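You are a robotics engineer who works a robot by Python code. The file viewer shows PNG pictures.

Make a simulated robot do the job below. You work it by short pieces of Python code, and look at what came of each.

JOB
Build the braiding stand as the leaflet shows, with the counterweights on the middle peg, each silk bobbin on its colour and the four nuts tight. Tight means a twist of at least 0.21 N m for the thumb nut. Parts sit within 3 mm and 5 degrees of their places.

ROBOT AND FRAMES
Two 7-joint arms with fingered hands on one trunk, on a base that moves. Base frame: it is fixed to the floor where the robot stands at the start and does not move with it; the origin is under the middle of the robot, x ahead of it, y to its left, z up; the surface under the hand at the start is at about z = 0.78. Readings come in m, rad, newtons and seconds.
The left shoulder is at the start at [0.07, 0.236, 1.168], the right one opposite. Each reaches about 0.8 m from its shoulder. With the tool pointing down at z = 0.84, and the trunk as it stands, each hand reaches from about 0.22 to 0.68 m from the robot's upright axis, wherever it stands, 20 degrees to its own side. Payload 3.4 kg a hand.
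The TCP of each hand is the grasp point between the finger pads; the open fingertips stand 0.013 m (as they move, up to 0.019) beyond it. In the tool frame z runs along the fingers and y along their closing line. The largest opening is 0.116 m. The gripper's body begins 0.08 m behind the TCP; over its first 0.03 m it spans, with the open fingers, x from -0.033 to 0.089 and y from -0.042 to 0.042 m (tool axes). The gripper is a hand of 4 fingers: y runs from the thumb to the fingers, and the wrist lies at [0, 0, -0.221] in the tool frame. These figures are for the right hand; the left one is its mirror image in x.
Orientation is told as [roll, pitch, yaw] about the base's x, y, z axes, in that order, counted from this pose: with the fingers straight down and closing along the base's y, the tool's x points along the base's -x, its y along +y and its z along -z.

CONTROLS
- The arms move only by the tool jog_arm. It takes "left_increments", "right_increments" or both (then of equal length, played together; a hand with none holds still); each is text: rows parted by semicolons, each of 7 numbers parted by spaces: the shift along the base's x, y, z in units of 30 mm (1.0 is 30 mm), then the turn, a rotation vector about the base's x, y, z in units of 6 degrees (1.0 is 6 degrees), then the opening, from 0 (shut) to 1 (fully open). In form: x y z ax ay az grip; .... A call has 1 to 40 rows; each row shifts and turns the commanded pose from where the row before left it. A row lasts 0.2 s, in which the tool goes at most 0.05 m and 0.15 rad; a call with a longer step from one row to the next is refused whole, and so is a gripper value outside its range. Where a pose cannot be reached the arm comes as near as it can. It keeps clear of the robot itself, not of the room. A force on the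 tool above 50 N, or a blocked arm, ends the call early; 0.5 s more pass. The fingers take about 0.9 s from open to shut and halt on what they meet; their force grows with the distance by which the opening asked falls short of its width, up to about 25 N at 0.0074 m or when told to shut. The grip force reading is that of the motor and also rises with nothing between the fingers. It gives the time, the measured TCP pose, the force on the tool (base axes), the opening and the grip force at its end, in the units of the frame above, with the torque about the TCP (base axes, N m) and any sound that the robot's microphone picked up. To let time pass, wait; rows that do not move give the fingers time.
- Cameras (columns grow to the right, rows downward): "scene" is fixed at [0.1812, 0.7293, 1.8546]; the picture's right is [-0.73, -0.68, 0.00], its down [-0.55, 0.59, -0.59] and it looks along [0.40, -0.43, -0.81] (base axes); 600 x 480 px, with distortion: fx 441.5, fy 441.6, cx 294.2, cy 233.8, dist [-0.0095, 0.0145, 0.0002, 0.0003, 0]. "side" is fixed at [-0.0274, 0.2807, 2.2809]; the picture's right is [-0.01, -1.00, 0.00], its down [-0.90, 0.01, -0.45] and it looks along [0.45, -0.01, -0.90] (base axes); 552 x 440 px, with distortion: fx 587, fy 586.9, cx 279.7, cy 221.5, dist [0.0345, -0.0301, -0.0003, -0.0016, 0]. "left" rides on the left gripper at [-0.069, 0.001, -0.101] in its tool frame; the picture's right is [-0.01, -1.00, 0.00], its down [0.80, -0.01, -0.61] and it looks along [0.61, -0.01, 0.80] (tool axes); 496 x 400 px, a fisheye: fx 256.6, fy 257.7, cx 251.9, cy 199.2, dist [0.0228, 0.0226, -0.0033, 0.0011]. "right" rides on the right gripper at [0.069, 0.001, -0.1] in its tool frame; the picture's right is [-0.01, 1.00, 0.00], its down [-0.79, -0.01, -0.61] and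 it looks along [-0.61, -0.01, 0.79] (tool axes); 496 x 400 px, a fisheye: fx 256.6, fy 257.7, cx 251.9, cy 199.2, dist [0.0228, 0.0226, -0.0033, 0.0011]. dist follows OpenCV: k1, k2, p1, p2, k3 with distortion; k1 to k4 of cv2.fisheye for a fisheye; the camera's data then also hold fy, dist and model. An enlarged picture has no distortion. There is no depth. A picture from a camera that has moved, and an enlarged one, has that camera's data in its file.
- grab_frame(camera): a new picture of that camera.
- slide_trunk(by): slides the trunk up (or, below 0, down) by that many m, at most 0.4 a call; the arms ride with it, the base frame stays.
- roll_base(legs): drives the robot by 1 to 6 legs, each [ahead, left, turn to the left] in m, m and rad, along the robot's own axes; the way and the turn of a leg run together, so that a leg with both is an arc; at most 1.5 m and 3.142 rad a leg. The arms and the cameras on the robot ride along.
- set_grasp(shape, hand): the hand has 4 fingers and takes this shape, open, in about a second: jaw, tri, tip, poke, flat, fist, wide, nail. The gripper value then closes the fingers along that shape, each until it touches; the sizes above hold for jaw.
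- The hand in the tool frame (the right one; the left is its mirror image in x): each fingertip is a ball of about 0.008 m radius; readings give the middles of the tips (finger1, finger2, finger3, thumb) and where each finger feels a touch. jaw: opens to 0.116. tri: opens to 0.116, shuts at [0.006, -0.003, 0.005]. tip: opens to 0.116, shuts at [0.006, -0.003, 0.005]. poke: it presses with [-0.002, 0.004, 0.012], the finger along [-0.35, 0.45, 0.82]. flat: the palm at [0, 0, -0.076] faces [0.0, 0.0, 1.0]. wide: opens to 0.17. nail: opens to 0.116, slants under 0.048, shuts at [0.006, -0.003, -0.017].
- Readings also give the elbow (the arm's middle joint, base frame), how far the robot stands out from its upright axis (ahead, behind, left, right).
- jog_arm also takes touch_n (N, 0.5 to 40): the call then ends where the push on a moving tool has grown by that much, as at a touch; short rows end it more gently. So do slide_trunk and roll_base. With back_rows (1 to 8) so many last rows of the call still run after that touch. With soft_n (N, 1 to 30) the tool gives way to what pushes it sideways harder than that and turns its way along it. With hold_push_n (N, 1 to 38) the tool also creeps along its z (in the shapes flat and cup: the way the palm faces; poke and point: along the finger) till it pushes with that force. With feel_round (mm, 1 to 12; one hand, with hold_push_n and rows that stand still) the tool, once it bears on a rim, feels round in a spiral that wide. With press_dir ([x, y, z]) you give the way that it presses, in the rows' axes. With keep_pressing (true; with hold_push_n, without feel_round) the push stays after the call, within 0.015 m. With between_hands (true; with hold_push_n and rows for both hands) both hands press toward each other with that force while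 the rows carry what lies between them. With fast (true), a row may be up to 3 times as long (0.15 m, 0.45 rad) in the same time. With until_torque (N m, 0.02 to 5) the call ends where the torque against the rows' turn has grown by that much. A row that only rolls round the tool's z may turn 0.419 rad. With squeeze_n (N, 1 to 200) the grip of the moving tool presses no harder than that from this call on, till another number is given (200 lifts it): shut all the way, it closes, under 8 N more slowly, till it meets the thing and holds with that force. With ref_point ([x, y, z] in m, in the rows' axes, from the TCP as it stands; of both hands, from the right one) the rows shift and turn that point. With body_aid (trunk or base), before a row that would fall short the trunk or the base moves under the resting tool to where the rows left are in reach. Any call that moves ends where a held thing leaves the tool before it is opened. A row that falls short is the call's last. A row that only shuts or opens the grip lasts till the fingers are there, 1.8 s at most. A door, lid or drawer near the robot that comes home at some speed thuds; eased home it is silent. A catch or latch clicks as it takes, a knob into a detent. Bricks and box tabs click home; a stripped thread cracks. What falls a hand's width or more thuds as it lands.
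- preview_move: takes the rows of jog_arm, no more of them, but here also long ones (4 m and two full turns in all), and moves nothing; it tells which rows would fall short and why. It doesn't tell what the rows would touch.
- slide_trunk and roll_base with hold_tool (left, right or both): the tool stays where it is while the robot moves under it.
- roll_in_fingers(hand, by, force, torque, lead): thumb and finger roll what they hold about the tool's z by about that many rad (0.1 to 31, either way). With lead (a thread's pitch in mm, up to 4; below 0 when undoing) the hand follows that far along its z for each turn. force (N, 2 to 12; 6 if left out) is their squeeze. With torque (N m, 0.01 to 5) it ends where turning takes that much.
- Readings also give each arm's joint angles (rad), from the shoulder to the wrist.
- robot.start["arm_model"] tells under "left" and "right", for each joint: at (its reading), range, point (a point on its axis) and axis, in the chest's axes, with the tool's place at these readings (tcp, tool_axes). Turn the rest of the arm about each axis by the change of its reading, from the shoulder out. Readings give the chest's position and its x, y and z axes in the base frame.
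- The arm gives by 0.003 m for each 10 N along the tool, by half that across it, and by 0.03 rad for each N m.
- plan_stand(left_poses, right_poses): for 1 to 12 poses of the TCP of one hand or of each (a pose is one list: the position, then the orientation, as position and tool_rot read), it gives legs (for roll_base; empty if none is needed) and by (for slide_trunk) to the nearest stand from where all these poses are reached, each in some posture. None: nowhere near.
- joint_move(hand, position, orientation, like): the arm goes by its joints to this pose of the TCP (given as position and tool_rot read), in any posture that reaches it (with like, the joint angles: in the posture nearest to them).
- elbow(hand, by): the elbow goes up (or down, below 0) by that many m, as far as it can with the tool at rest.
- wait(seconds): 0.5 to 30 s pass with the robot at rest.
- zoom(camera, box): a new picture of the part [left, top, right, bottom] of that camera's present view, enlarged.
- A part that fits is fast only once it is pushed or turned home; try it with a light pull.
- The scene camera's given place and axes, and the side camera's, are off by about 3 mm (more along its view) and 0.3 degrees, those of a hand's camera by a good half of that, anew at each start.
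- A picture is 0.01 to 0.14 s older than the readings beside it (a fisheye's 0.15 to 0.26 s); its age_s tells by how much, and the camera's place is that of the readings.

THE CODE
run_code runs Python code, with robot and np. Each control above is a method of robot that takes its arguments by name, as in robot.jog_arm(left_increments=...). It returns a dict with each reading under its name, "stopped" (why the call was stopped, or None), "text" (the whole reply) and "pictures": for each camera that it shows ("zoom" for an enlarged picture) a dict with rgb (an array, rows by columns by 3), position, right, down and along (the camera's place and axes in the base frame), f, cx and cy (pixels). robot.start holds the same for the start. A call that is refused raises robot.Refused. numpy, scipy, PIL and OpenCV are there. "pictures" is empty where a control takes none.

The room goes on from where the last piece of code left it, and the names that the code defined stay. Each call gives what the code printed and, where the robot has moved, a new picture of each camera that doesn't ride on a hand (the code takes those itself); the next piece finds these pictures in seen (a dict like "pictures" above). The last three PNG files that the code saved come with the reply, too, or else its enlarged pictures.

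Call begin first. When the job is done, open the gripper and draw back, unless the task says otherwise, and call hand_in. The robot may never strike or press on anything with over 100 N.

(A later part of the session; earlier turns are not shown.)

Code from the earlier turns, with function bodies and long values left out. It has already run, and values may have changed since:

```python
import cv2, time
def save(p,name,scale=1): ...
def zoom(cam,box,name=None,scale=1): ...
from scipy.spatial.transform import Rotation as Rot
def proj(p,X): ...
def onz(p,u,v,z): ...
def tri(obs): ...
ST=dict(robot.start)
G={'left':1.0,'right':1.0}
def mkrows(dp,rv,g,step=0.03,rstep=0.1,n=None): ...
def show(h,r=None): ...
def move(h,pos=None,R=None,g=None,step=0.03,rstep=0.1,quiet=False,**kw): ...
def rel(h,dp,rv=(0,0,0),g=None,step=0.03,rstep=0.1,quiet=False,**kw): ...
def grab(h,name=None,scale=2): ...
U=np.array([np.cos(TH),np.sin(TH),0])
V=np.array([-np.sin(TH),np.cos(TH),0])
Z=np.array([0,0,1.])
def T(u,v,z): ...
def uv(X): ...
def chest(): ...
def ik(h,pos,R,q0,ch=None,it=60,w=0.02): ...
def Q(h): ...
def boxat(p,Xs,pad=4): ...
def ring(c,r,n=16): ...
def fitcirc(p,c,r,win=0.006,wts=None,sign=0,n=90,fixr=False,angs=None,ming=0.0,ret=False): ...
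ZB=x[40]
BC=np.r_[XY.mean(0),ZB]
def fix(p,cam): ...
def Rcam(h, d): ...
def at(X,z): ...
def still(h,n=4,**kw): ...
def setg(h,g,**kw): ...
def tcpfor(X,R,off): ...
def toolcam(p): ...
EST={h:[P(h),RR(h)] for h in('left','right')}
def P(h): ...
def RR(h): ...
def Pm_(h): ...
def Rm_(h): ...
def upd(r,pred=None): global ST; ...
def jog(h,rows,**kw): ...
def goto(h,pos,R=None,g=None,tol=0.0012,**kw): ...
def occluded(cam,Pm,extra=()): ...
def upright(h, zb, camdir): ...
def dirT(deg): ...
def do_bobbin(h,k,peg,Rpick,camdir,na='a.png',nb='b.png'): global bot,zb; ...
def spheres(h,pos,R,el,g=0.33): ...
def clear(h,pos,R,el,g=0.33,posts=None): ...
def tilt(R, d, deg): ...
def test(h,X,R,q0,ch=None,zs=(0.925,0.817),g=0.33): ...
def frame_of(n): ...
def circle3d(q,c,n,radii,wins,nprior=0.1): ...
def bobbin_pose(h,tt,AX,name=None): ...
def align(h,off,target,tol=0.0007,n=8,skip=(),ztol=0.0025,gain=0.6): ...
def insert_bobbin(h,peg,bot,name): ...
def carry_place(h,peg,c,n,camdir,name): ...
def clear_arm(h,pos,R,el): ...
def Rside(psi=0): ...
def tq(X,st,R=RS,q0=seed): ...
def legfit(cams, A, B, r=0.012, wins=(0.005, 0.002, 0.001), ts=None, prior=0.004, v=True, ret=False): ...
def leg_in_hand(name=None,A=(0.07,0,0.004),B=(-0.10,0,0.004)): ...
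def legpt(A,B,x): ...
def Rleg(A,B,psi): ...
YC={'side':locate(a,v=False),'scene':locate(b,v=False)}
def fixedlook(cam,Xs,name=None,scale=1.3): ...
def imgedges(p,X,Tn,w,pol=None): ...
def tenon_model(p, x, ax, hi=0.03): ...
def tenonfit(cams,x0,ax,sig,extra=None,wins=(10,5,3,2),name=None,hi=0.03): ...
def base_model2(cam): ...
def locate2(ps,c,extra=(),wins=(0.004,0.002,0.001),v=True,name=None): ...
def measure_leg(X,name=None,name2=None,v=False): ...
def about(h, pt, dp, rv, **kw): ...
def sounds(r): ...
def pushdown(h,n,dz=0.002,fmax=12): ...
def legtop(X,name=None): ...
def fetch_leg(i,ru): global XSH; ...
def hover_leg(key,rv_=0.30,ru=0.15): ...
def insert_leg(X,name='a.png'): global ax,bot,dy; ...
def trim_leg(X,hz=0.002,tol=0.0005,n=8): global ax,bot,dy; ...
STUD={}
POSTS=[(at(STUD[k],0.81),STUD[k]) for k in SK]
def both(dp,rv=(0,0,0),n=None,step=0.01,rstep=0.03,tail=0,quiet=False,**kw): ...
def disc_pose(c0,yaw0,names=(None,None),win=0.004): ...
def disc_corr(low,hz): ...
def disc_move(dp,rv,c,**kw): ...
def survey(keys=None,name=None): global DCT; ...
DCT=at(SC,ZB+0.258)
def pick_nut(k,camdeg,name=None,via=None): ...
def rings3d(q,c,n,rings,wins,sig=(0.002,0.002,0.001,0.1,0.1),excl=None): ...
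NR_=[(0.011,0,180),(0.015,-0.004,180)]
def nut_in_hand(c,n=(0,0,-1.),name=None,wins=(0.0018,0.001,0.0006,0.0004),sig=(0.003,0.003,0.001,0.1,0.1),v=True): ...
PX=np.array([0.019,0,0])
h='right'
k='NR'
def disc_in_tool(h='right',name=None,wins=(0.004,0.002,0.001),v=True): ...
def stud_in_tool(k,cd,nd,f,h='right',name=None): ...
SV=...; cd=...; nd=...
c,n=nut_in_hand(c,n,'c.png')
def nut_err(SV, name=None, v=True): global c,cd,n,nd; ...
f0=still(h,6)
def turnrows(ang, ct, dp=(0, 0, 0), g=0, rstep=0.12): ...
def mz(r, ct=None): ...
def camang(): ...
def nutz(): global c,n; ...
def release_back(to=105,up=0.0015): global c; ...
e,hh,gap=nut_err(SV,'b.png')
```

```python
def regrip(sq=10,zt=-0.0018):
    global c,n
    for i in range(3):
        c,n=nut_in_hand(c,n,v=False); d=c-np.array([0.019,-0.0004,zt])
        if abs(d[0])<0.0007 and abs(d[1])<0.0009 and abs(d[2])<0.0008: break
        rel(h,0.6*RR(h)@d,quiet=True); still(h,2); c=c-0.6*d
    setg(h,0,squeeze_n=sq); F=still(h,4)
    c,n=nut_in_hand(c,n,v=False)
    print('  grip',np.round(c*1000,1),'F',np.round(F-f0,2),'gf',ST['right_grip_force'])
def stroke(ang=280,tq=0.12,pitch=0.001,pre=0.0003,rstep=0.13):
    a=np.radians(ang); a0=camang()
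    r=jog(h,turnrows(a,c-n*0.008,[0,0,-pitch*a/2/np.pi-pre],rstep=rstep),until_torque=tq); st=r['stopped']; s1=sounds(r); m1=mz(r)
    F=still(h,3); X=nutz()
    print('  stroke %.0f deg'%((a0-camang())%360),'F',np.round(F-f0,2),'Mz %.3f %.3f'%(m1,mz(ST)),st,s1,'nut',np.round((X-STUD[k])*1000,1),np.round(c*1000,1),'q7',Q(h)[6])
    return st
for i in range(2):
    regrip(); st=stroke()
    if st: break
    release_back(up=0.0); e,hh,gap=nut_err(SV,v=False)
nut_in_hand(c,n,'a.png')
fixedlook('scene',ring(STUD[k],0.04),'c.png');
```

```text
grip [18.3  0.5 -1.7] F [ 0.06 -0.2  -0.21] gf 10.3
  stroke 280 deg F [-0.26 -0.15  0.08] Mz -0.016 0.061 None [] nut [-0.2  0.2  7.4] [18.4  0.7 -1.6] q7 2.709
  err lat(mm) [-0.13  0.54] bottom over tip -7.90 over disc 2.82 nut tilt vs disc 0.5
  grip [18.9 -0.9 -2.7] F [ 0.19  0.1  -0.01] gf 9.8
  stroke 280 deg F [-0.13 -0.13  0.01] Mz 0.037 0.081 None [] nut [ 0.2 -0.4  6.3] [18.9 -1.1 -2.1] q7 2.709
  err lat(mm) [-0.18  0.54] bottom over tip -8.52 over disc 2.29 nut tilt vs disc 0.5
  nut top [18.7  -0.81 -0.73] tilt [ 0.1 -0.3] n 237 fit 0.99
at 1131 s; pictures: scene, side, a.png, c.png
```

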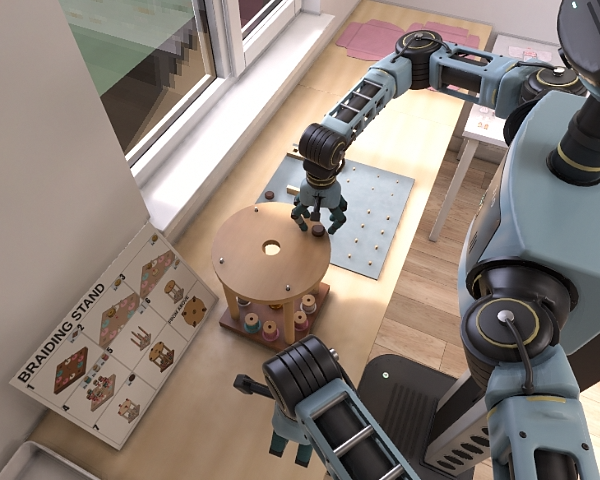

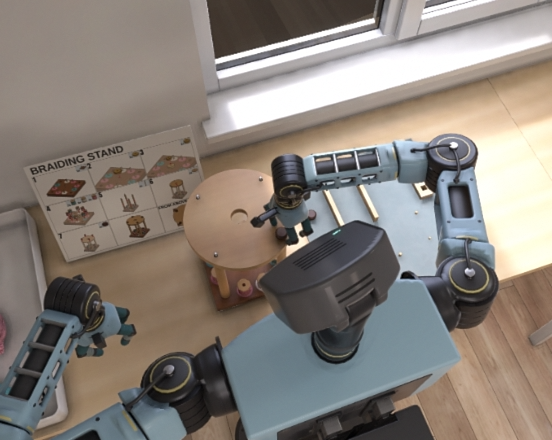

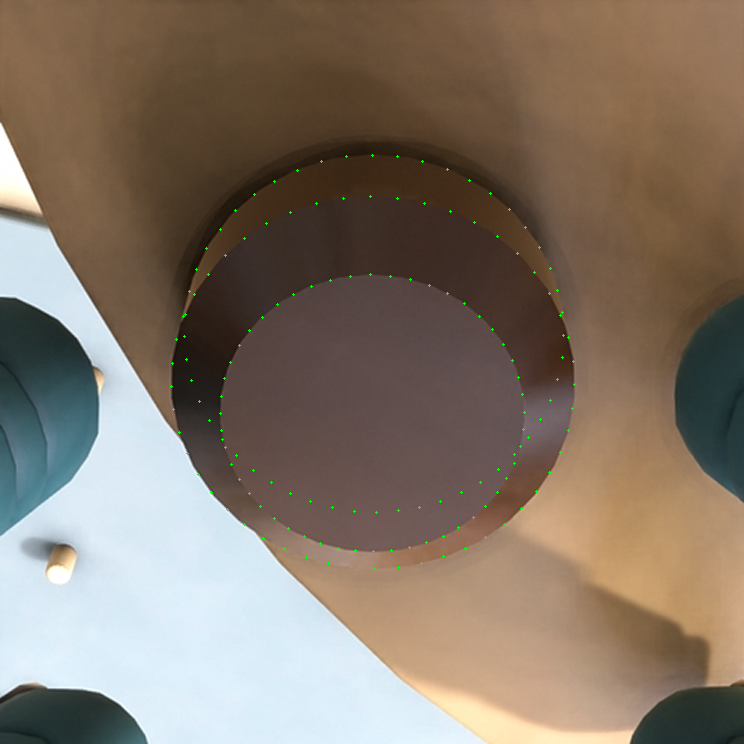

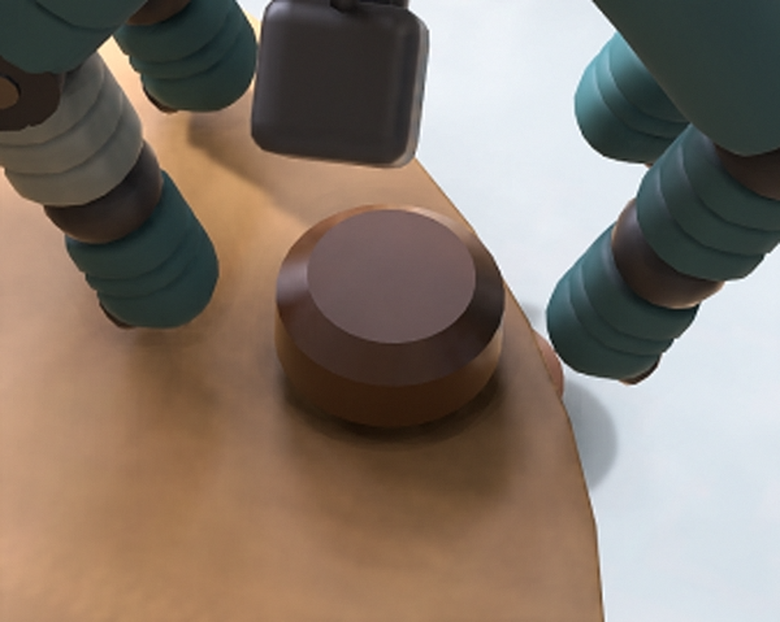

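```python
for i in range(4):
    regrip(12,-0.0012); st=stroke(pre=0.0001)
    if st: break
    release_back(up=0.0); e,hh,gap=nut_err(SV,v=False)
print(ST['text'])
nut_in_hand(c,n,'a.png')
fixedlook('scene',ring(STUD[k],0.04),'c.png');
```

```text
grip [19.  -1.3 -1.2] F [ 0.29 -0.02  0.05] gf 5.6
  stroke 280 deg F [ 0.75 -0.38  0.71] Mz 0.032 -0.001 None [] nut [-2.1  0.2  5.6] [19.1 -1.  -0.8] q7 2.717
  err lat(mm) [0.13 0.46] bottom over tip -9.12 over disc 1.53 nut tilt vs disc 0.6
  grip [18.  -0.5 -0.8] F [ 0.2  -0.03  0.21] gf 11.8
  stroke 280 deg F [ 0.28  0.1  -0.18] Mz 0.010 -0.019 None [] nut [-2.  -0.6  4.3] [18.1 -0.6  0.7] q7 2.721
  err lat(mm) [2.12 2.03] bottom over tip -11.81 over disc -1.08 nut tilt vs disc 3.1
  grip [19.2  0.1 -1.7] F [ 0.42 -0.01  0.1 ] gf 11.6
  stroke 140 deg F [ 1.66 -1.09  0.07] Mz 0.103 0.071 stopped in row 20 (right hand): the torque grew by the amount asked; the commanded pose is now the measured one [] nut [-1.8  0.8  5.1] [18.4  0.6 -0.6] q7 0.466
time: 1184.4
left_position: [0.2857, 0.6075, 1.1577]
left_tool_rot: [0.0, 0.002, 0.416]
left_contact_force: [0.6, 0.1, 0.2]
left_mean force: [0.34, 0.18, -0.08]
left_moment: [0.01, 0.0, -0.02]
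left_finger_gap: 0.0343
left_grip_force: 0.1
left_shape: jaw
left_fingertips: [[-0.0193, 0.0252, 0.005], [0.0198, 0.0256, 0.0041], [0.0188, -0.0244, 0.0048], [-0.0193, -0.0245, 0.0048]]
left_joint angles: [1.155, 1.957, -1.225, 2.517, -1.517, 1.422, -0.904]
left_elbow: [-0.0145, 0.6523, 1.4227]
right_position: [0.5259, 0.2757, 1.082]
right_tool_rot: [-0.002, 0.0, 2.857]
right_contact_force: [0.4, -2.4, 0.3]
right_mean force: [1.44, -1.09, -0.01]
right_moment: [0.0, 0.04, 0.06]
right_finger_gap: 0.0166
right_grip_force: 11.7
right_shape: jaw
right_fingertips: [[0.0197, 0.0202, 0.0037], [-0.0195, 0.0047, 0.0038], [-0.0181, -0.0065, 0.0042], [0.0191, -0.0201, 0.0034]]
right_touch: [[0.0176, 0.0157, 0.0048], -, -, [0.0203, -0.0148, 0.0045]]
right_joint angles: [1.243, 0.457, -1.485, 1.897, -1.874, 1.604, 0.466]
right_elbow: [0.5507, -0.0318, 1.3036]
right joints allow a turn about the tool's z of: [2.793, -3.491]
trunk travel left (down, up): [-0.89, 0.05]
robot x, y, heading: [0.1422, 0.1796, 0.332]
stands out: [0.474, 0.263, 0.569, 0.387]
chest position: [0.1487, 0.181, 1.3831]
chest axes: [[0.9459, 0.3246, -0.0022], [-0.3246, 0.9459, -0.0007], [0.0018, 0.0014, 1.0]]
  nut top [18.38  0.62 -0.71] tilt [-0.1 -0.2] n 211 fit 0.96
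at 1184 s; pictures: scene, side, a.png, c.png
```

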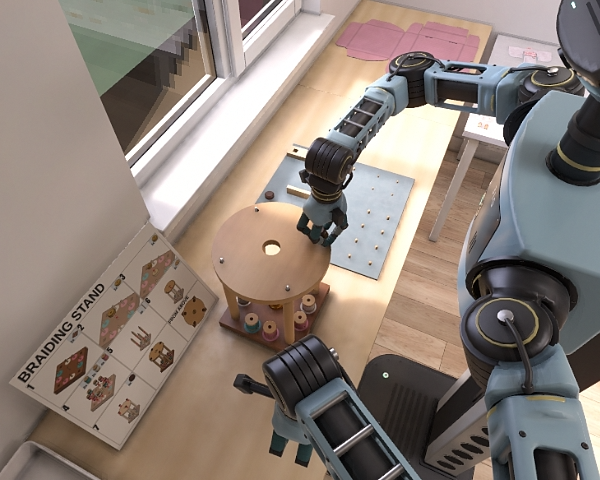

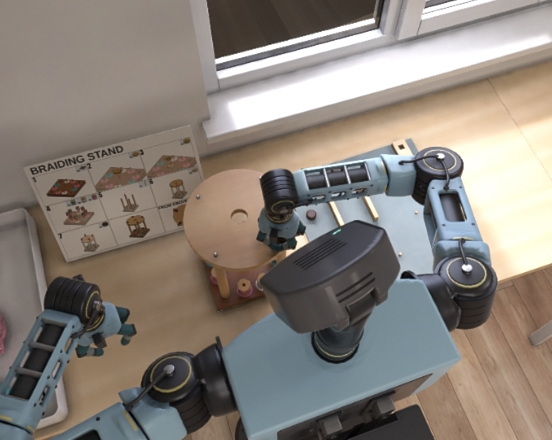

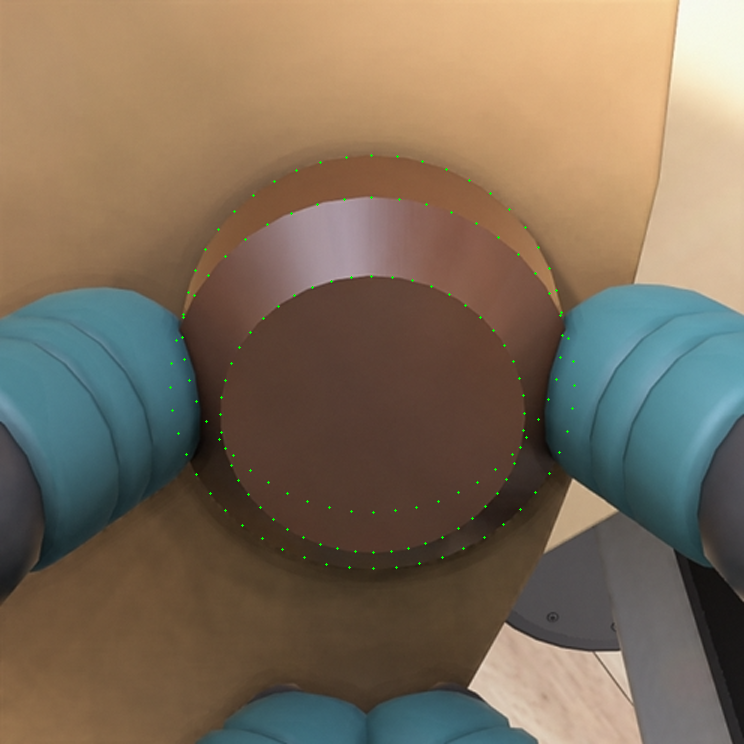

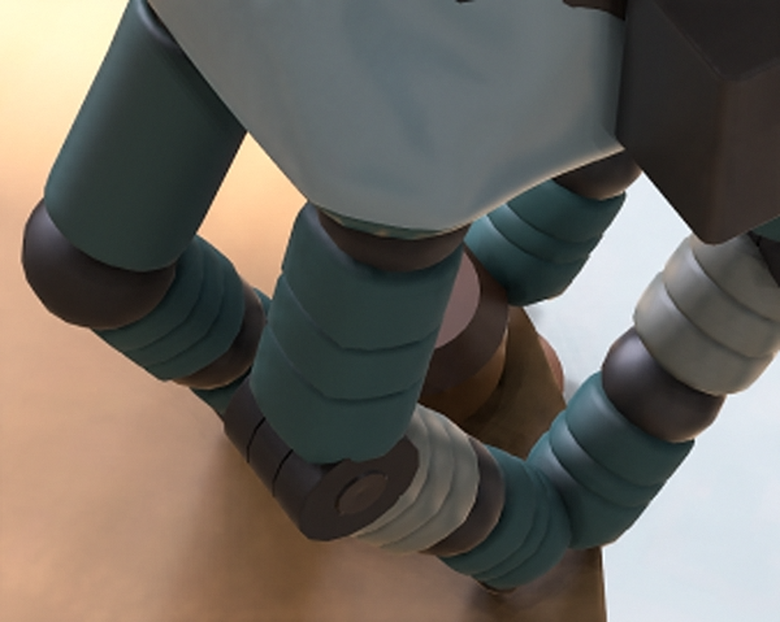

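```python
def torque(m=6):
    Ms=[];Fs=[]
    for i in range(m):
        r=jog(h,[[0]*6+[G[h]]]*2); Ms.append(r['right_moment']); Fs.append(r['right_mean force'])
    M=np.mean(Ms,0); F=np.mean(Fs,0); return M[2]-np.cross(RR(h)@c,F)[2],F,np.std(np.array(Ms)[:,2])
setg(h,0,squeeze_n=25); still(h,3)
print(torque(),ST['right_grip_force'])
tot=0
for i in range(8):
    r=jog(h,turnrows(np.radians(4),c-n*0.008,rstep=0.035)); tot+=4; s1=sounds(r)
    t,F,sd=torque(4); c,n=nut_in_hand(c,n,v=False)
    print(tot,'Mz %.3f sd %.3f'%(t,sd),'F',np.round(F,2),np.round(c*1000,1),ST['right_grip_force'],s1,ST['right_fingertips'][0],ST['right_fingertips'][3])
    if t>0.27 or np.linalg.norm(F[:2])>5: break
nut_in_hand(c,n,'a.png');
```

```text
(np.float64(0.11948506889675262), array([ 1.2583, -1.3367, -0.1033]), np.float64(0.024267032964268395)) 24.9
4 Mz 0.193 sd 0.034 F [ 1.11 -2.82 -0.09] [18.3  0.3 -1. ] 25.2 [] [0.0187, 0.0197, 0.0038] [0.018, -0.0194, 0.0046]
8 Mz 0.216 sd 0.028 F [ 1.31 -1.56 -0.2 ] [18.2  0.2 -0.8] 25.2 [] [0.0187, 0.0197, 0.0038] [0.018, -0.0194, 0.0046]
12 Mz 0.220 sd 0.022 F [-0.01 -2.34  0.02] [18.3  0.2 -1. ] 24.9 [] [0.0187, 0.0197, 0.0038] [0.0197, -0.0184, 0.0036]
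16 Mz 0.238 sd 0.011 F [ 0.64 -1.76 -0.1 ] [18.4  0.1 -0.8] 24.8 [] [0.0187, 0.0197, 0.0038] [0.0188, -0.0194, 0.0037]
20 Mz 0.262 sd 0.026 F [ 0.62 -1.1  -0.03] [18.6 -0.1 -0.9] 24.7 [] [0.0187, 0.0197, 0.0038] [0.0191, -0.0208, 0.0044]
24 Mz 0.225 sd 0.035 F [-0.41 -1.06  0.81] [18.5 -0.  -1.1] 24.7 [] [0.0187, 0.0197, 0.0038] [0.0191, -0.0208, 0.0044]
28 Mz 0.295 sd 0.015 F [-0.87 -2.76  1.31] [18.4  0.1 -1. ] 24.9 [] [0.0187, 0.0197, 0.0038] [0.0191, -0.0208, 0.0044]
  nut top [18.4   0.08 -1.11] tilt [ 0.3 -0.2] n 211 fit 0.99
at 1227 s; pictures: scene, side, a.png
```

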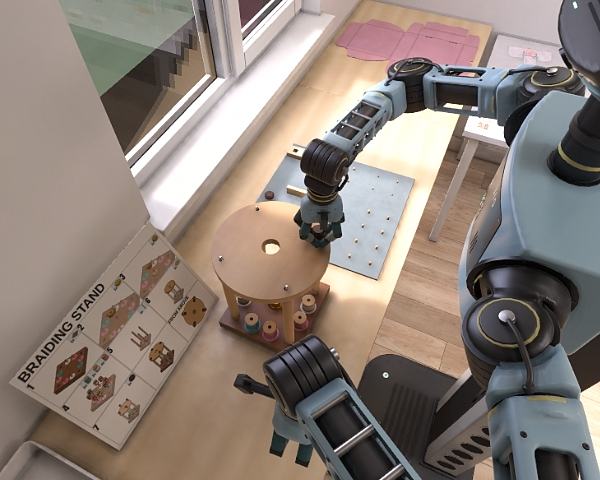

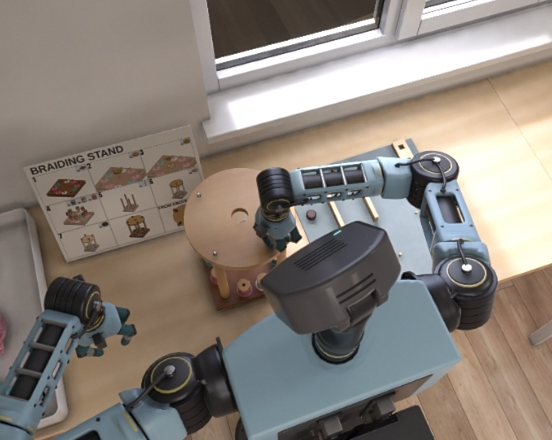

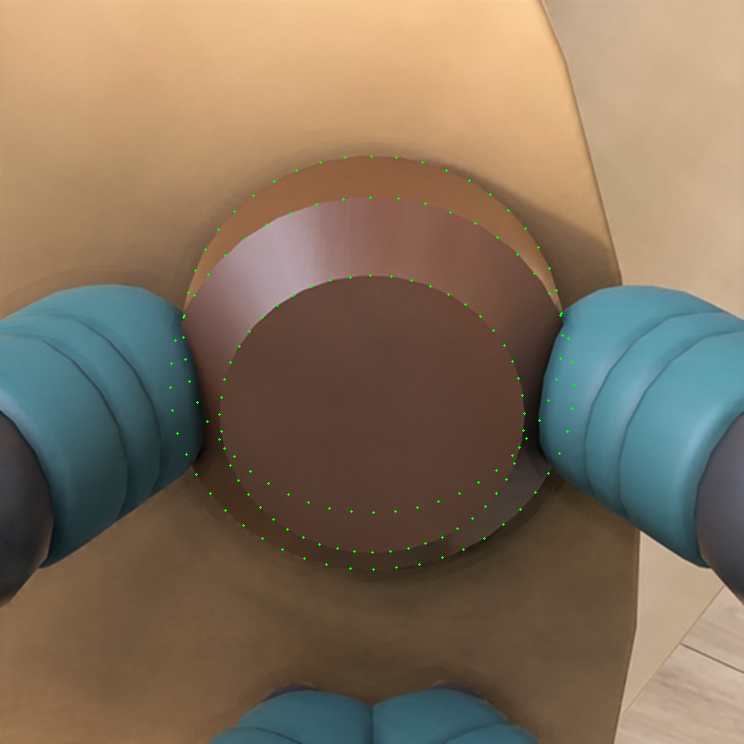

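```python
print(torque(12))
STUD0={k_:v_.copy() for k_,v_ in STUD.items()}; DCT0=DCT.copy()
try: survey(['FL','FR','NL'],'a.png')
except Exception as ex: print('survey',ex)
print(YC)
```

```text
(np.float64(0.2895837880343585), array([-0.905 , -2.6292,  1.1633]), np.float64(0.0209496751499609))
disc top centre off [ 1.73 -1.94 -0.84] 2
  FL 0 [-0.24 -0.81 -0.13]
  FR 1 [-0.16 -3.53 -0.11]
  NL 1 [ 3.09 -0.01 -0.1 ]
{'side': (array([ 0.0003,  0.    , -0.0001,  0.0005,  0.0009, -0.0001]), array([0.5946, 0.3676, 0.8095])), 'scene': (array([ 0.0002, -0.0003, -0.0002, -0.0005, -0.0006, -0.0003]), array([0.5946, 0.3676, 0.8095]))}
at 1239 s; pictures: scene, side, a.png
```

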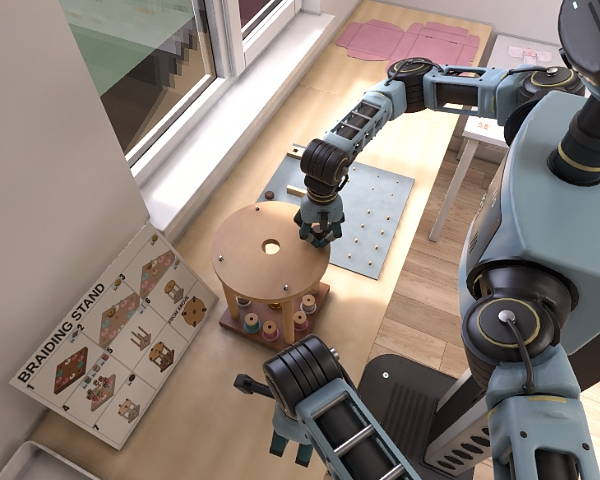

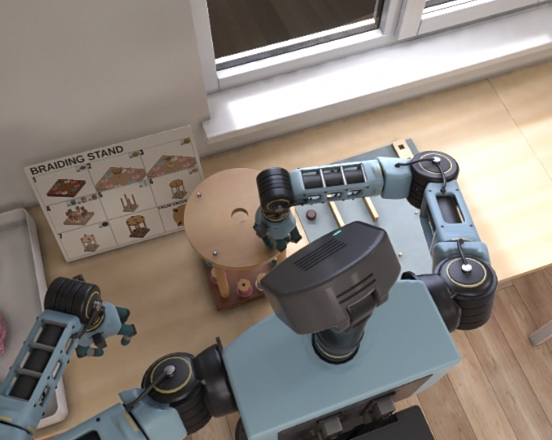

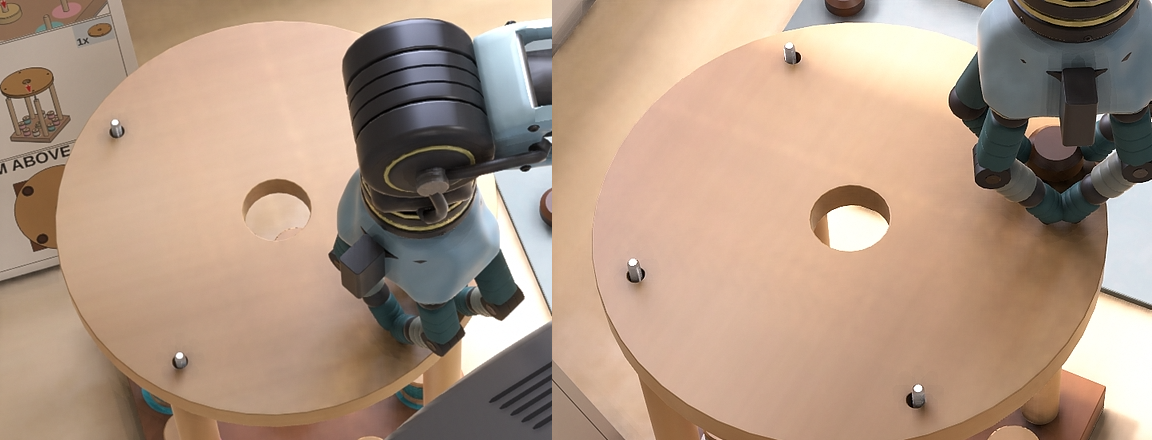

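```python
def dcentre():
    global DCT
    ob=[]
    for cam in('side','scene'):
        p=fixedlook(cam,ring(DCT,0.03)); o=fitcirc(p,DCT,0.0199,0.003)
        if o and o[2]>0.7: ob.append((p,*proj(p,o[0])[0]))
    if len(ob)==2: DCT,rs=tri(ob)
    elif ob: DCT=onz(*ob[0],DCT[2])
    return np.round((uv(DCT)-uv(at(BC,ZB+0.258)))*1000,2),len(ob)
tot=0
for i in range(6):
    r=jog(h,turnrows(-np.radians(1.5),c-n*0.008,rstep=0.035)); tot+=1.5
    t,F,sd=torque(3)
    print(tot,'Mz %.3f'%t,'F',np.round(F,2),dcentre())
    if t<0.03: break
nut_in_hand(c,n,'a.png');
```

```text
1.5 Mz 0.181 F [-0.7  -1.43  0.09] (array([ 1.56, -1.85, -0.89]), 2)
3.0 Mz 0.092 F [ 1.01 -0.78 -0.08] (array([ 0.77, -1.33, -0.94]), 2)
4.5 Mz 0.025 F [ 0.56 -0.85 -0.06] (array([ 0.43, -0.58, -1.11]), 2)
  nut top [18.65  0.03 -0.98] tilt [-0.  -0.3] n 209 fit 0.97
at 1251 s; pictures: scene, side, a.png
```

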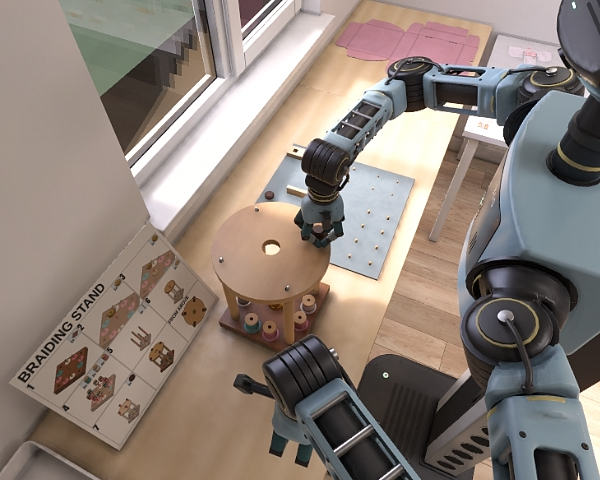

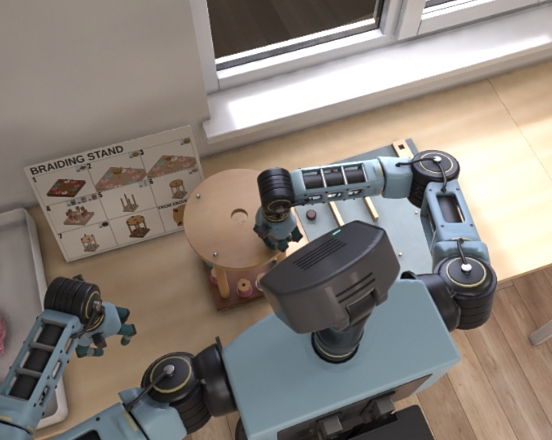

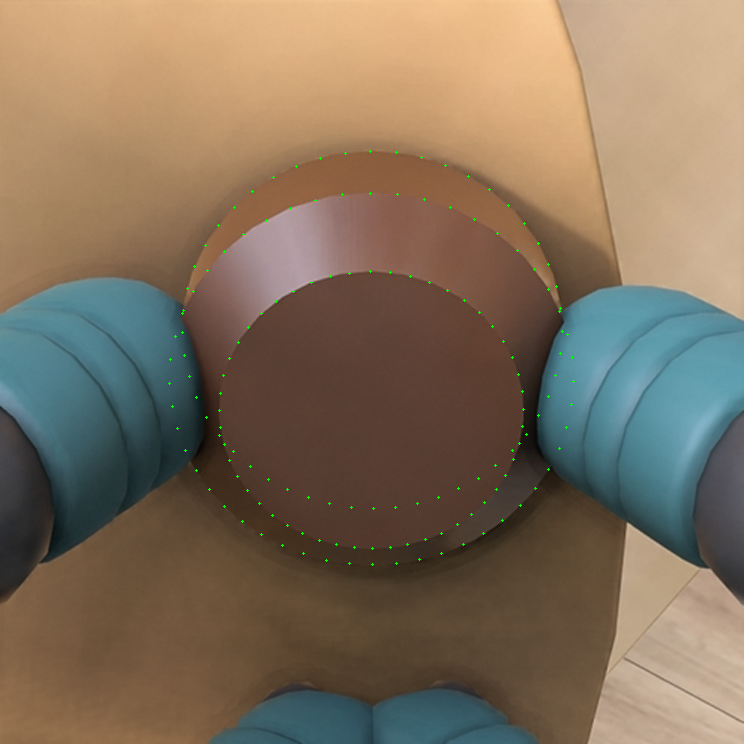

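```python
def letgo(z=1.125):
    r=setg(h,0.37); rel(h,[0,0,0.012],step=0.006,quiet=True); r=move(h,at(P(h),z),step=0.02,quiet=True); show(h)
def trunk(by):
    r=upd(robot.slide_trunk(by=float(by)))
    for hh_ in('left','right'): EST[hh_]=[Pm_(hh_),Rm_(hh_)]
    print('chest',ST['chest position'],r['stopped']); return r
letgo()
print(dcentre())
NUTS={'nut2':T(0.6515,-0.1115,0.8058),'nut3':T(0.7526,-0.0673,0.8058),'nut4':T(0.8666,-0.1884,0.8058)}
Xn=NUTS['nut2']; R=Rcam(h,dirT(-20)); pos=tcpfor(at(Xn,1.125),R,PX)
goto(h,pos,R,step=0.025); print(Q(h),uv(ST['right_elbow']))
ch=chest(); ch2=(ch[0]-[0,0,0.12],ch[1]); q=Q(h)
for z_ in(1.0,0.9,0.803):
    q,e_,el=ik(h,at(pos,z_),R,q,ch2); print(z_,np.round(q,2),round(e_,4),np.round(uv(el),3))
print(POSTS)
grab(h,'a.png');
```

```text
right t=1254.0 p [0.5285 0.2822 1.1243] rpy [ -0.3   0.2 140.3] F [1.4, 0.5, 0.4] M [0.03, -0.01, -0.01] gap 0.0432 gf 0.1 | stop: None
(array([ 0.45, -0.8 , -1.2 ]), 2)
right t=1256.5 p [0.6329 0.1077 1.1271] rpy [  0.1   0.  178.9] F [0.4, 1.2, -1.0] M [0.0, -0.01, 0.0] gap 0.0432 gf 0.0 | stop: None
[ 1.267  1.016 -1.328  1.972 -1.724  1.614 -0.288] [ 0.427  -0.3326  1.3414]
1.0 [ 1.26  1.01 -1.34  1.96 -1.74  1.6  -0.3 ] 0.0002 [ 0.429 -0.331  1.217]
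0.9 [ 1.1   0.95 -1.45  1.84 -1.9   1.39 -0.32] 0.0 [ 0.428 -0.321  1.184]
0.803 [ 0.96  0.84 -1.53  1.62 -2.02  1.19 -0.36] 0.0 [ 0.433 -0.299  1.148]
[(array([0.6448, 0.4649, 0.81  ]), array([0.6448, 0.4649, 1.0774])), (array([0.6925, 0.3174, 0.81  ]), array([0.6925, 0.3174, 1.0774])), (array([0.4973, 0.4171, 0.81  ]), array([0.4973, 0.4171, 1.0776])), (array([0.5446, 0.269 , 0.81  ]), array([0.5446, 0.269 , 1.0776]))]
at 1257 s; pictures: scene, side, a.png
```

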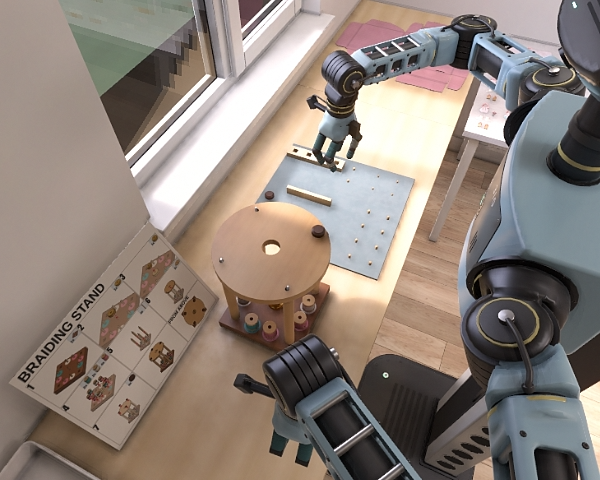

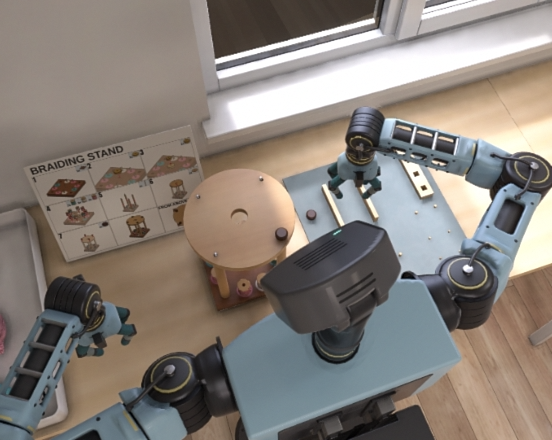

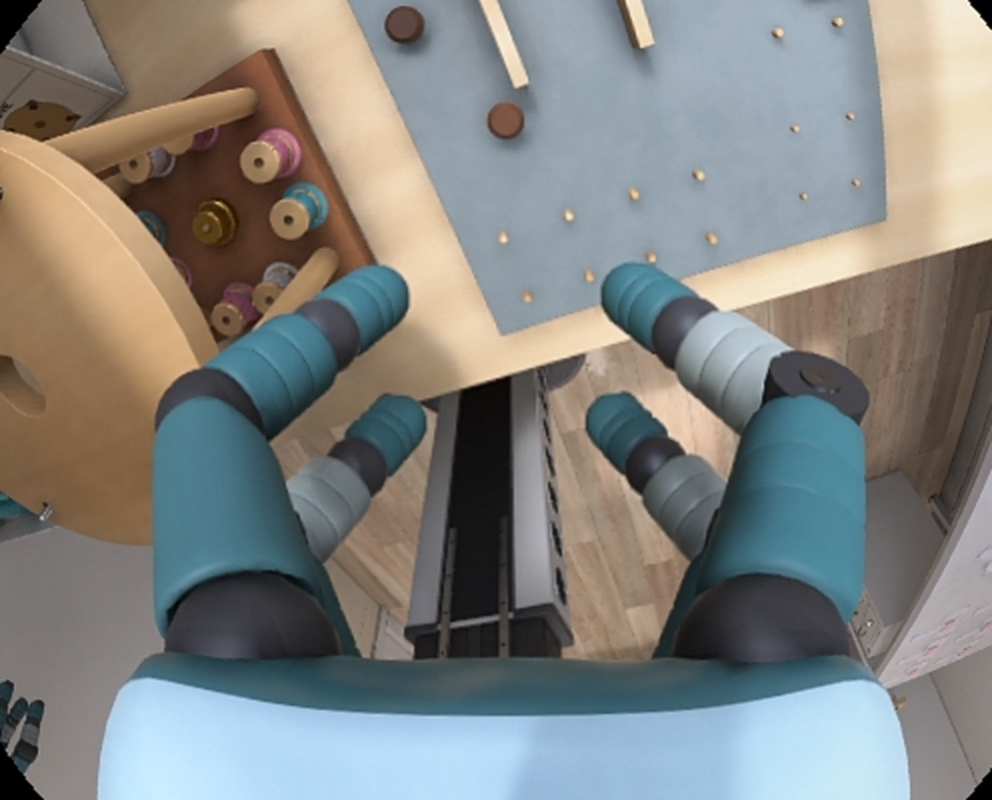

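```python
def over_nut(Xn,R,name='a.png'):
    global c,n
    goto(h,tcpfor(at(Xn,0.840),R,PX),R,step=0.02); still(h,2)
    c=RR(h).T@(Xn-P(h)); n=RR(h).T@Z
    c,n=nut_in_hand(c,n,name,wins=(0.003,0.0018,0.001,0.0006,0.0004),sig=(0.003,0.003,0.001,0.02,0.02))
    X=P(h)+RR(h)@c; print('nut at',uv(X)); return X
trunk(-0.12)
Xn=over_nut(Xn,R)
grab(h,'b.png');
```

```text
chest [0.1473, 0.1808, 1.2616] None
right t=1262.3 p [0.6328 0.1069 0.8417] rpy [  0.1   0.  178.8] F [0.8, -0.5, -0.1] M [0.02, 0.02, 0.01] gap 0.0432 gf 0.0 | stop: None
  nut top [19.05  0.07 37.13] tilt [-0.1  0.1] n 240 fit 1.00
nut at [ 0.6513 -0.1116  0.8036]
at 1263 s; pictures: scene, side, a.png, b.png
```

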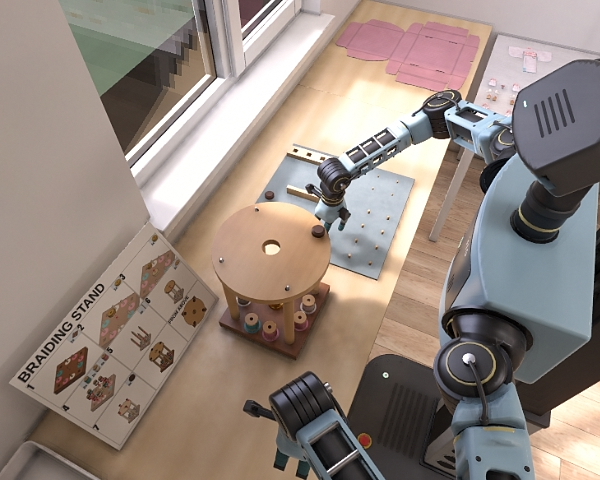

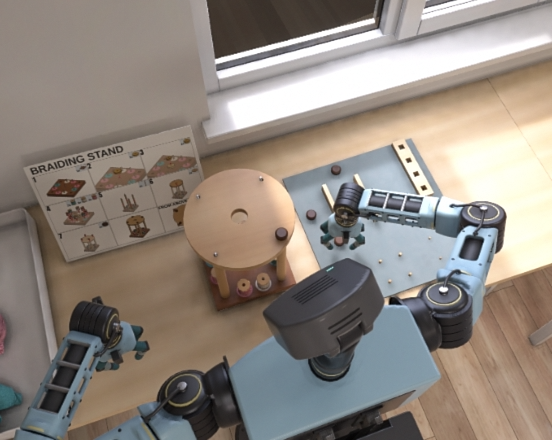

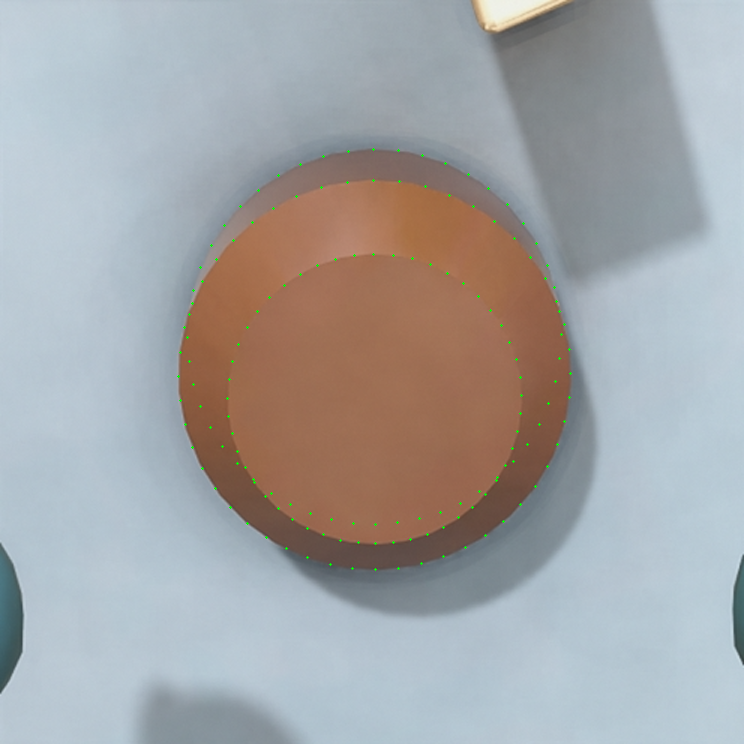

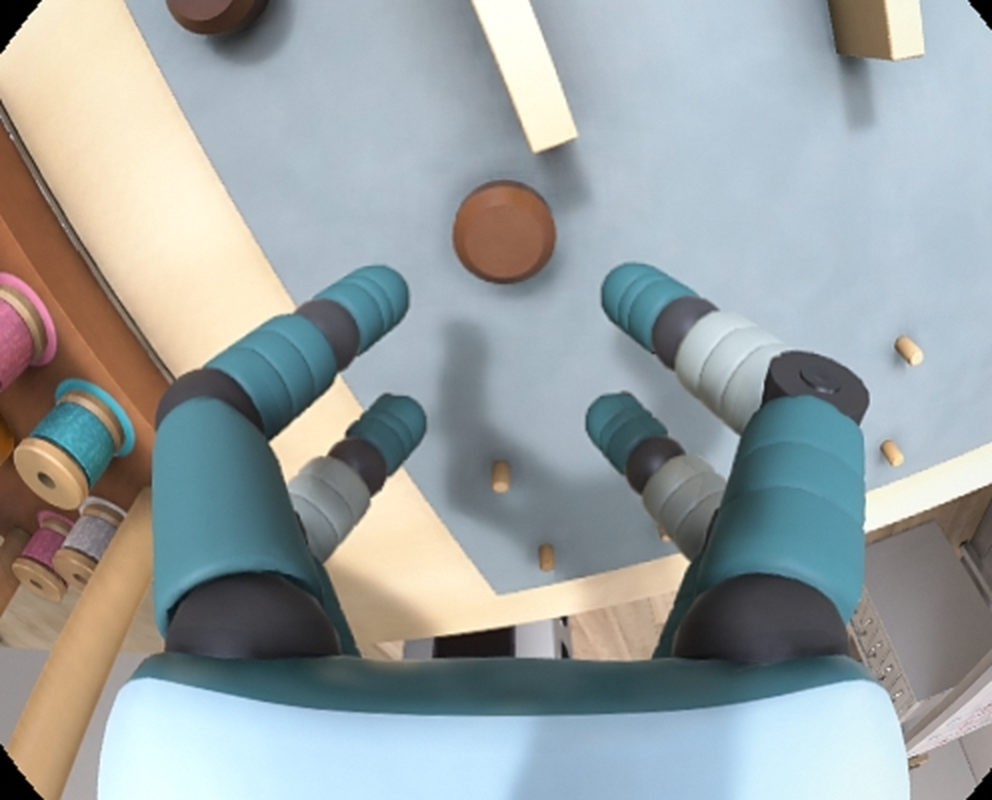

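```python
def pinch_nut(name='a.png'):
    global c,n,f0
    f0=still(h,4)
    d=c-np.array([0.019,-0.0003,0.004]); r=rel(h,RR(h)@d,step=0.008,quiet=True,touch_n=4); still(h,2); c=c-d
    if r['stopped']: print(r['stopped']); return False
    c,n=nut_in_hand(c,n,wins=(0.003,0.0018,0.001,0.0006,0.0004),sig=(0.003,0.003,0.001,0.02,0.02))
    d=c-np.array([0.019,-0.0003,-0.0014]); rel(h,RR(h)@d,step=0.003,quiet=True); F=still(h,3); c=c-d; print('  F',F-f0)
    for i in range(5):
        c,n=nut_in_hand(c,n); d=c-np.array([0.019,-0.0003,-0.0018])
        if abs(d[0])<0.0005 and abs(d[1])<0.0009 and abs(d[2])<0.0007: break
        rel(h,0.55*RR(h)@d,quiet=True); F=still(h,3); c=c-0.55*d; print('  F',F-f0)
    setg(h,0,squeeze_n=6); still(h,6); c,n=nut_in_hand(c,n); show(h)
    rel(h,[0,0,0.025],step=0.008); c,n=nut_in_hand(c,n,name); return True
pinch_nut()
```

```text
nut top [20.43  0.12  4.81] tilt [-0.1  0. ] n 236 fit 1.00
  F [-0.11  0.17  0.2 ]
  nut top [17.47 -1.36 -1.81] tilt [-4.2 -1.9] n 210 fit 0.74
  F [0.14 0.26 0.02]
  nut top [18.32 -0.69 -2.06] tilt [-0.  0.] n 227 fit 1.00
  F [0.03 0.49 0.06]
  nut top [18.3  -0.72 -2.05] tilt [-0.  0.] n 225 fit 1.00
  F [0.35 0.13 0.16]
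  nut top [18.29 -0.7  -2.04] tilt [-0.1  0.1] n 225 fit 1.00
  F [0.03 0.09 0.04]
  nut top [19.07 -0.01 -2.48] tilt [-0.   0.1] n 225 fit 1.00
  nut top [19.16  1.93 -2.27] tilt [-3.7  4.9] n 187 fit 0.74
right t=1274.8 p [0.6338 0.1061 0.8023] rpy [  0.1   0.  178.8] F [-0.2, 0.3, 0.2] M [0.01, 0.0, -0.03] gap 0.0205 gf 6.0 | stop: None
right t=1276.2 p [0.6344 0.1062 0.8266] rpy [  0.1   0.  178.8] F [-0.9, 0.2, -0.3] M [0.01, 0.0, 0.0] gap 0.0205 gf 6.3 | stop: None
  nut top [19.33  1.99 -3.16] tilt [0.4 1.1] n 205 fit 1.00
at 1276 s; pictures: scene, side, a.png
```

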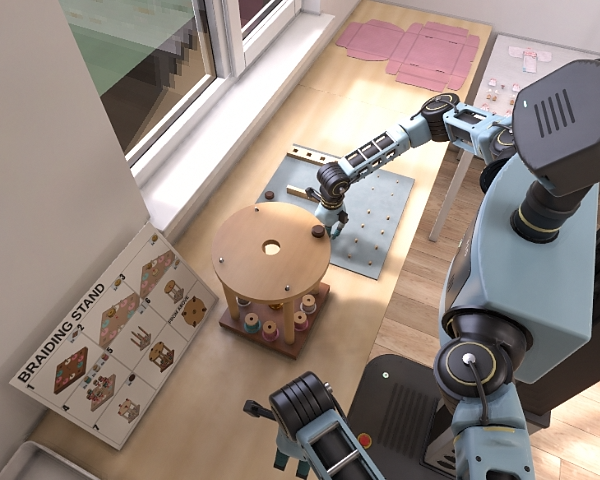

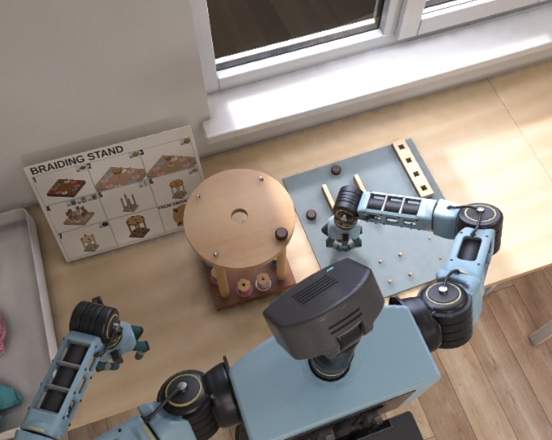

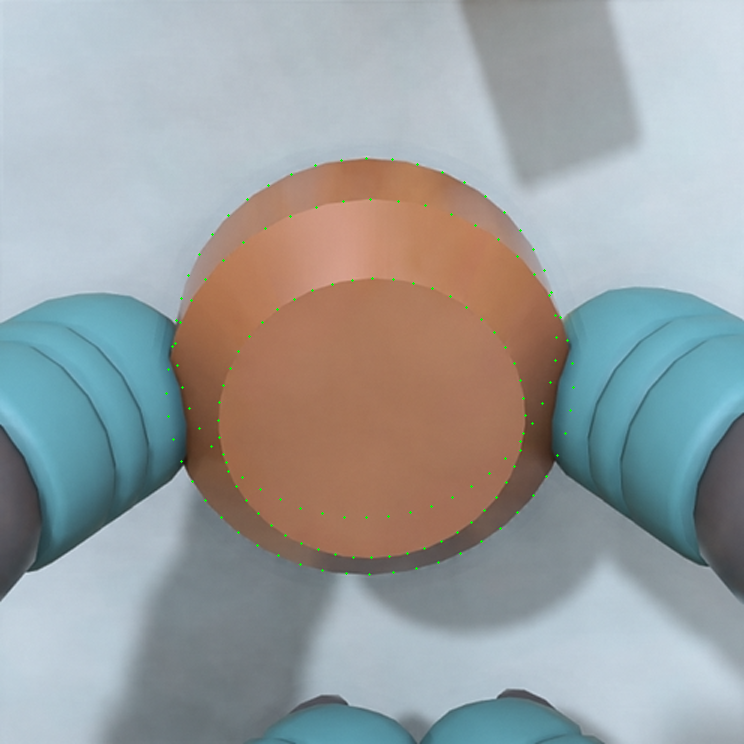

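```python
_nih=nut_in_hand
def nut_in_hand(c,n=(0,0,-1.),name=None,wins=(0.0028,0.0018,0.001,0.0006,0.0004),sig=(0.003,0.003,0.001,0.04,0.04),v=True):
    h='right'; c=np.array(c,float); n=np.array(n,float); f=toolcam(fix(grab(h),h)); q=toolcam(fix(zoom(h,boxat(f,np.vstack([ring(c,0.024),ring(c+[0,0,0.016],0.02)]))),h))
    best=None
    for off,w in [((0,0,0),wins[-4:]),((0,0,0),wins),((0,.002,0),wins[-4:]),((0,-.002,0),wins[-4:]),((.002,0,0),wins[-4:]),((-.002,0,0),wins[-4:]),((0,0,.002),wins[-4:]),((0,0,-.002),wins[-4:])]:
        try: o=rings3d(q,c+off,n,NR_,w,sig); o=rings3d(q,o[0],o[1],NR_,(0.001,0.0005),sig)
        except Exception: continue
        if best is None or o[2]*o[3]>best[2]*best[3]: best=o
        if best[3]>0.93 and best[2]>190: break
    c,n,m,fr=best
    if v or fr<0.9: print('  nut top',np.round(c*1000,2),'tilt',np.round(np.degrees(n[:2]),1),'n',m,'fit %.2f'%fr)
    if name:
        im=cv2.resize(q['rgb'],None,fx=1.2,fy=1.2,interpolation=cv2.INTER_CUBIC); B=frame_of(n)
        for r_,dz in[(0.011,0),(0.015,-0.004),(0.015,-0.013)]:
            for a in proj(q,c+ring([0,0,dz],r_,50)@B.T): cv2.circle(im,(int((a[0]+.5)*1.2),int((a[1]+.5)*1.2)),1,(0,255,0),-1)
        save(im,name)
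    return c,n
def hover_stud(k_,ang):
    global k,SV,c,n,cd,nd
    k=k_; c,n=nut_in_hand(c,n)
    R=upright(h,n,dirT(ang)); pos=tcpfor(at(STUD[k],STUD[k][2]+0.06),R,c-n*0.016)
    move(h,at(P(h),pos[2]),step=0.02,quiet=True)
    goto(h,pos,R,step=0.02,rstep=0.08); still(h,2); print(Q(h),uv(ST['right_elbow']))
    cd,nd,f=disc_in_tool(name='a.png'); s=stud_in_tool(k,cd,nd,f,name='b.png')
    SV=RR(h)@(s-cd); print(np.round(s*1000,2),np.round(SV*1000,2),np.round((STUD[k]-DCT)*1000,2))
trunk(0.12)
STUD={k_:v_.copy() for k_,v_ in STUD0.items()}
survey(['FL','FR','NL'])
hover_stud('NL',15)
```

```text
chest [0.1477, 0.1815, 1.3849] None
disc top centre off [ 0.44 -0.78 -1.18] 2
  FL 2 [ 0.26 -0.58 -0.12]
  FR 2 [ 0.06 -0.51 -0.09]
  NL 2 [ 0.15 -0.24 -0.01]
  nut top [19.33  1.99 -3.12] tilt [0.3 1.1] n 220 fit 0.98
right t=1285.3 p [0.4793 0.4086 1.1497] rpy [   1.2    0.4 -146. ] F [-0.2, -1.1, 0.9] M [-0.01, 0.03, -0.01] gap 0.0197 gf 6.3 | stop: None
[ 1.408 -0.061 -1.454  1.466 -1.761  1.695 -0.326] [ 0.5345 -0.0694  1.3457]
  disc: n [104, 180] fit 0.77 shift(table) [-0.98  0.26  1.05] tilt [-0.11  0.28]
  stud [-0.32 -0.07  0.  ] 1.98 0.93
[17.71  0.1  73.27] [-98.65  50.23   9.82] [-98.43  50.46  11.17]
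at 1286 s; pictures: scene, side, a.png, b.png
```

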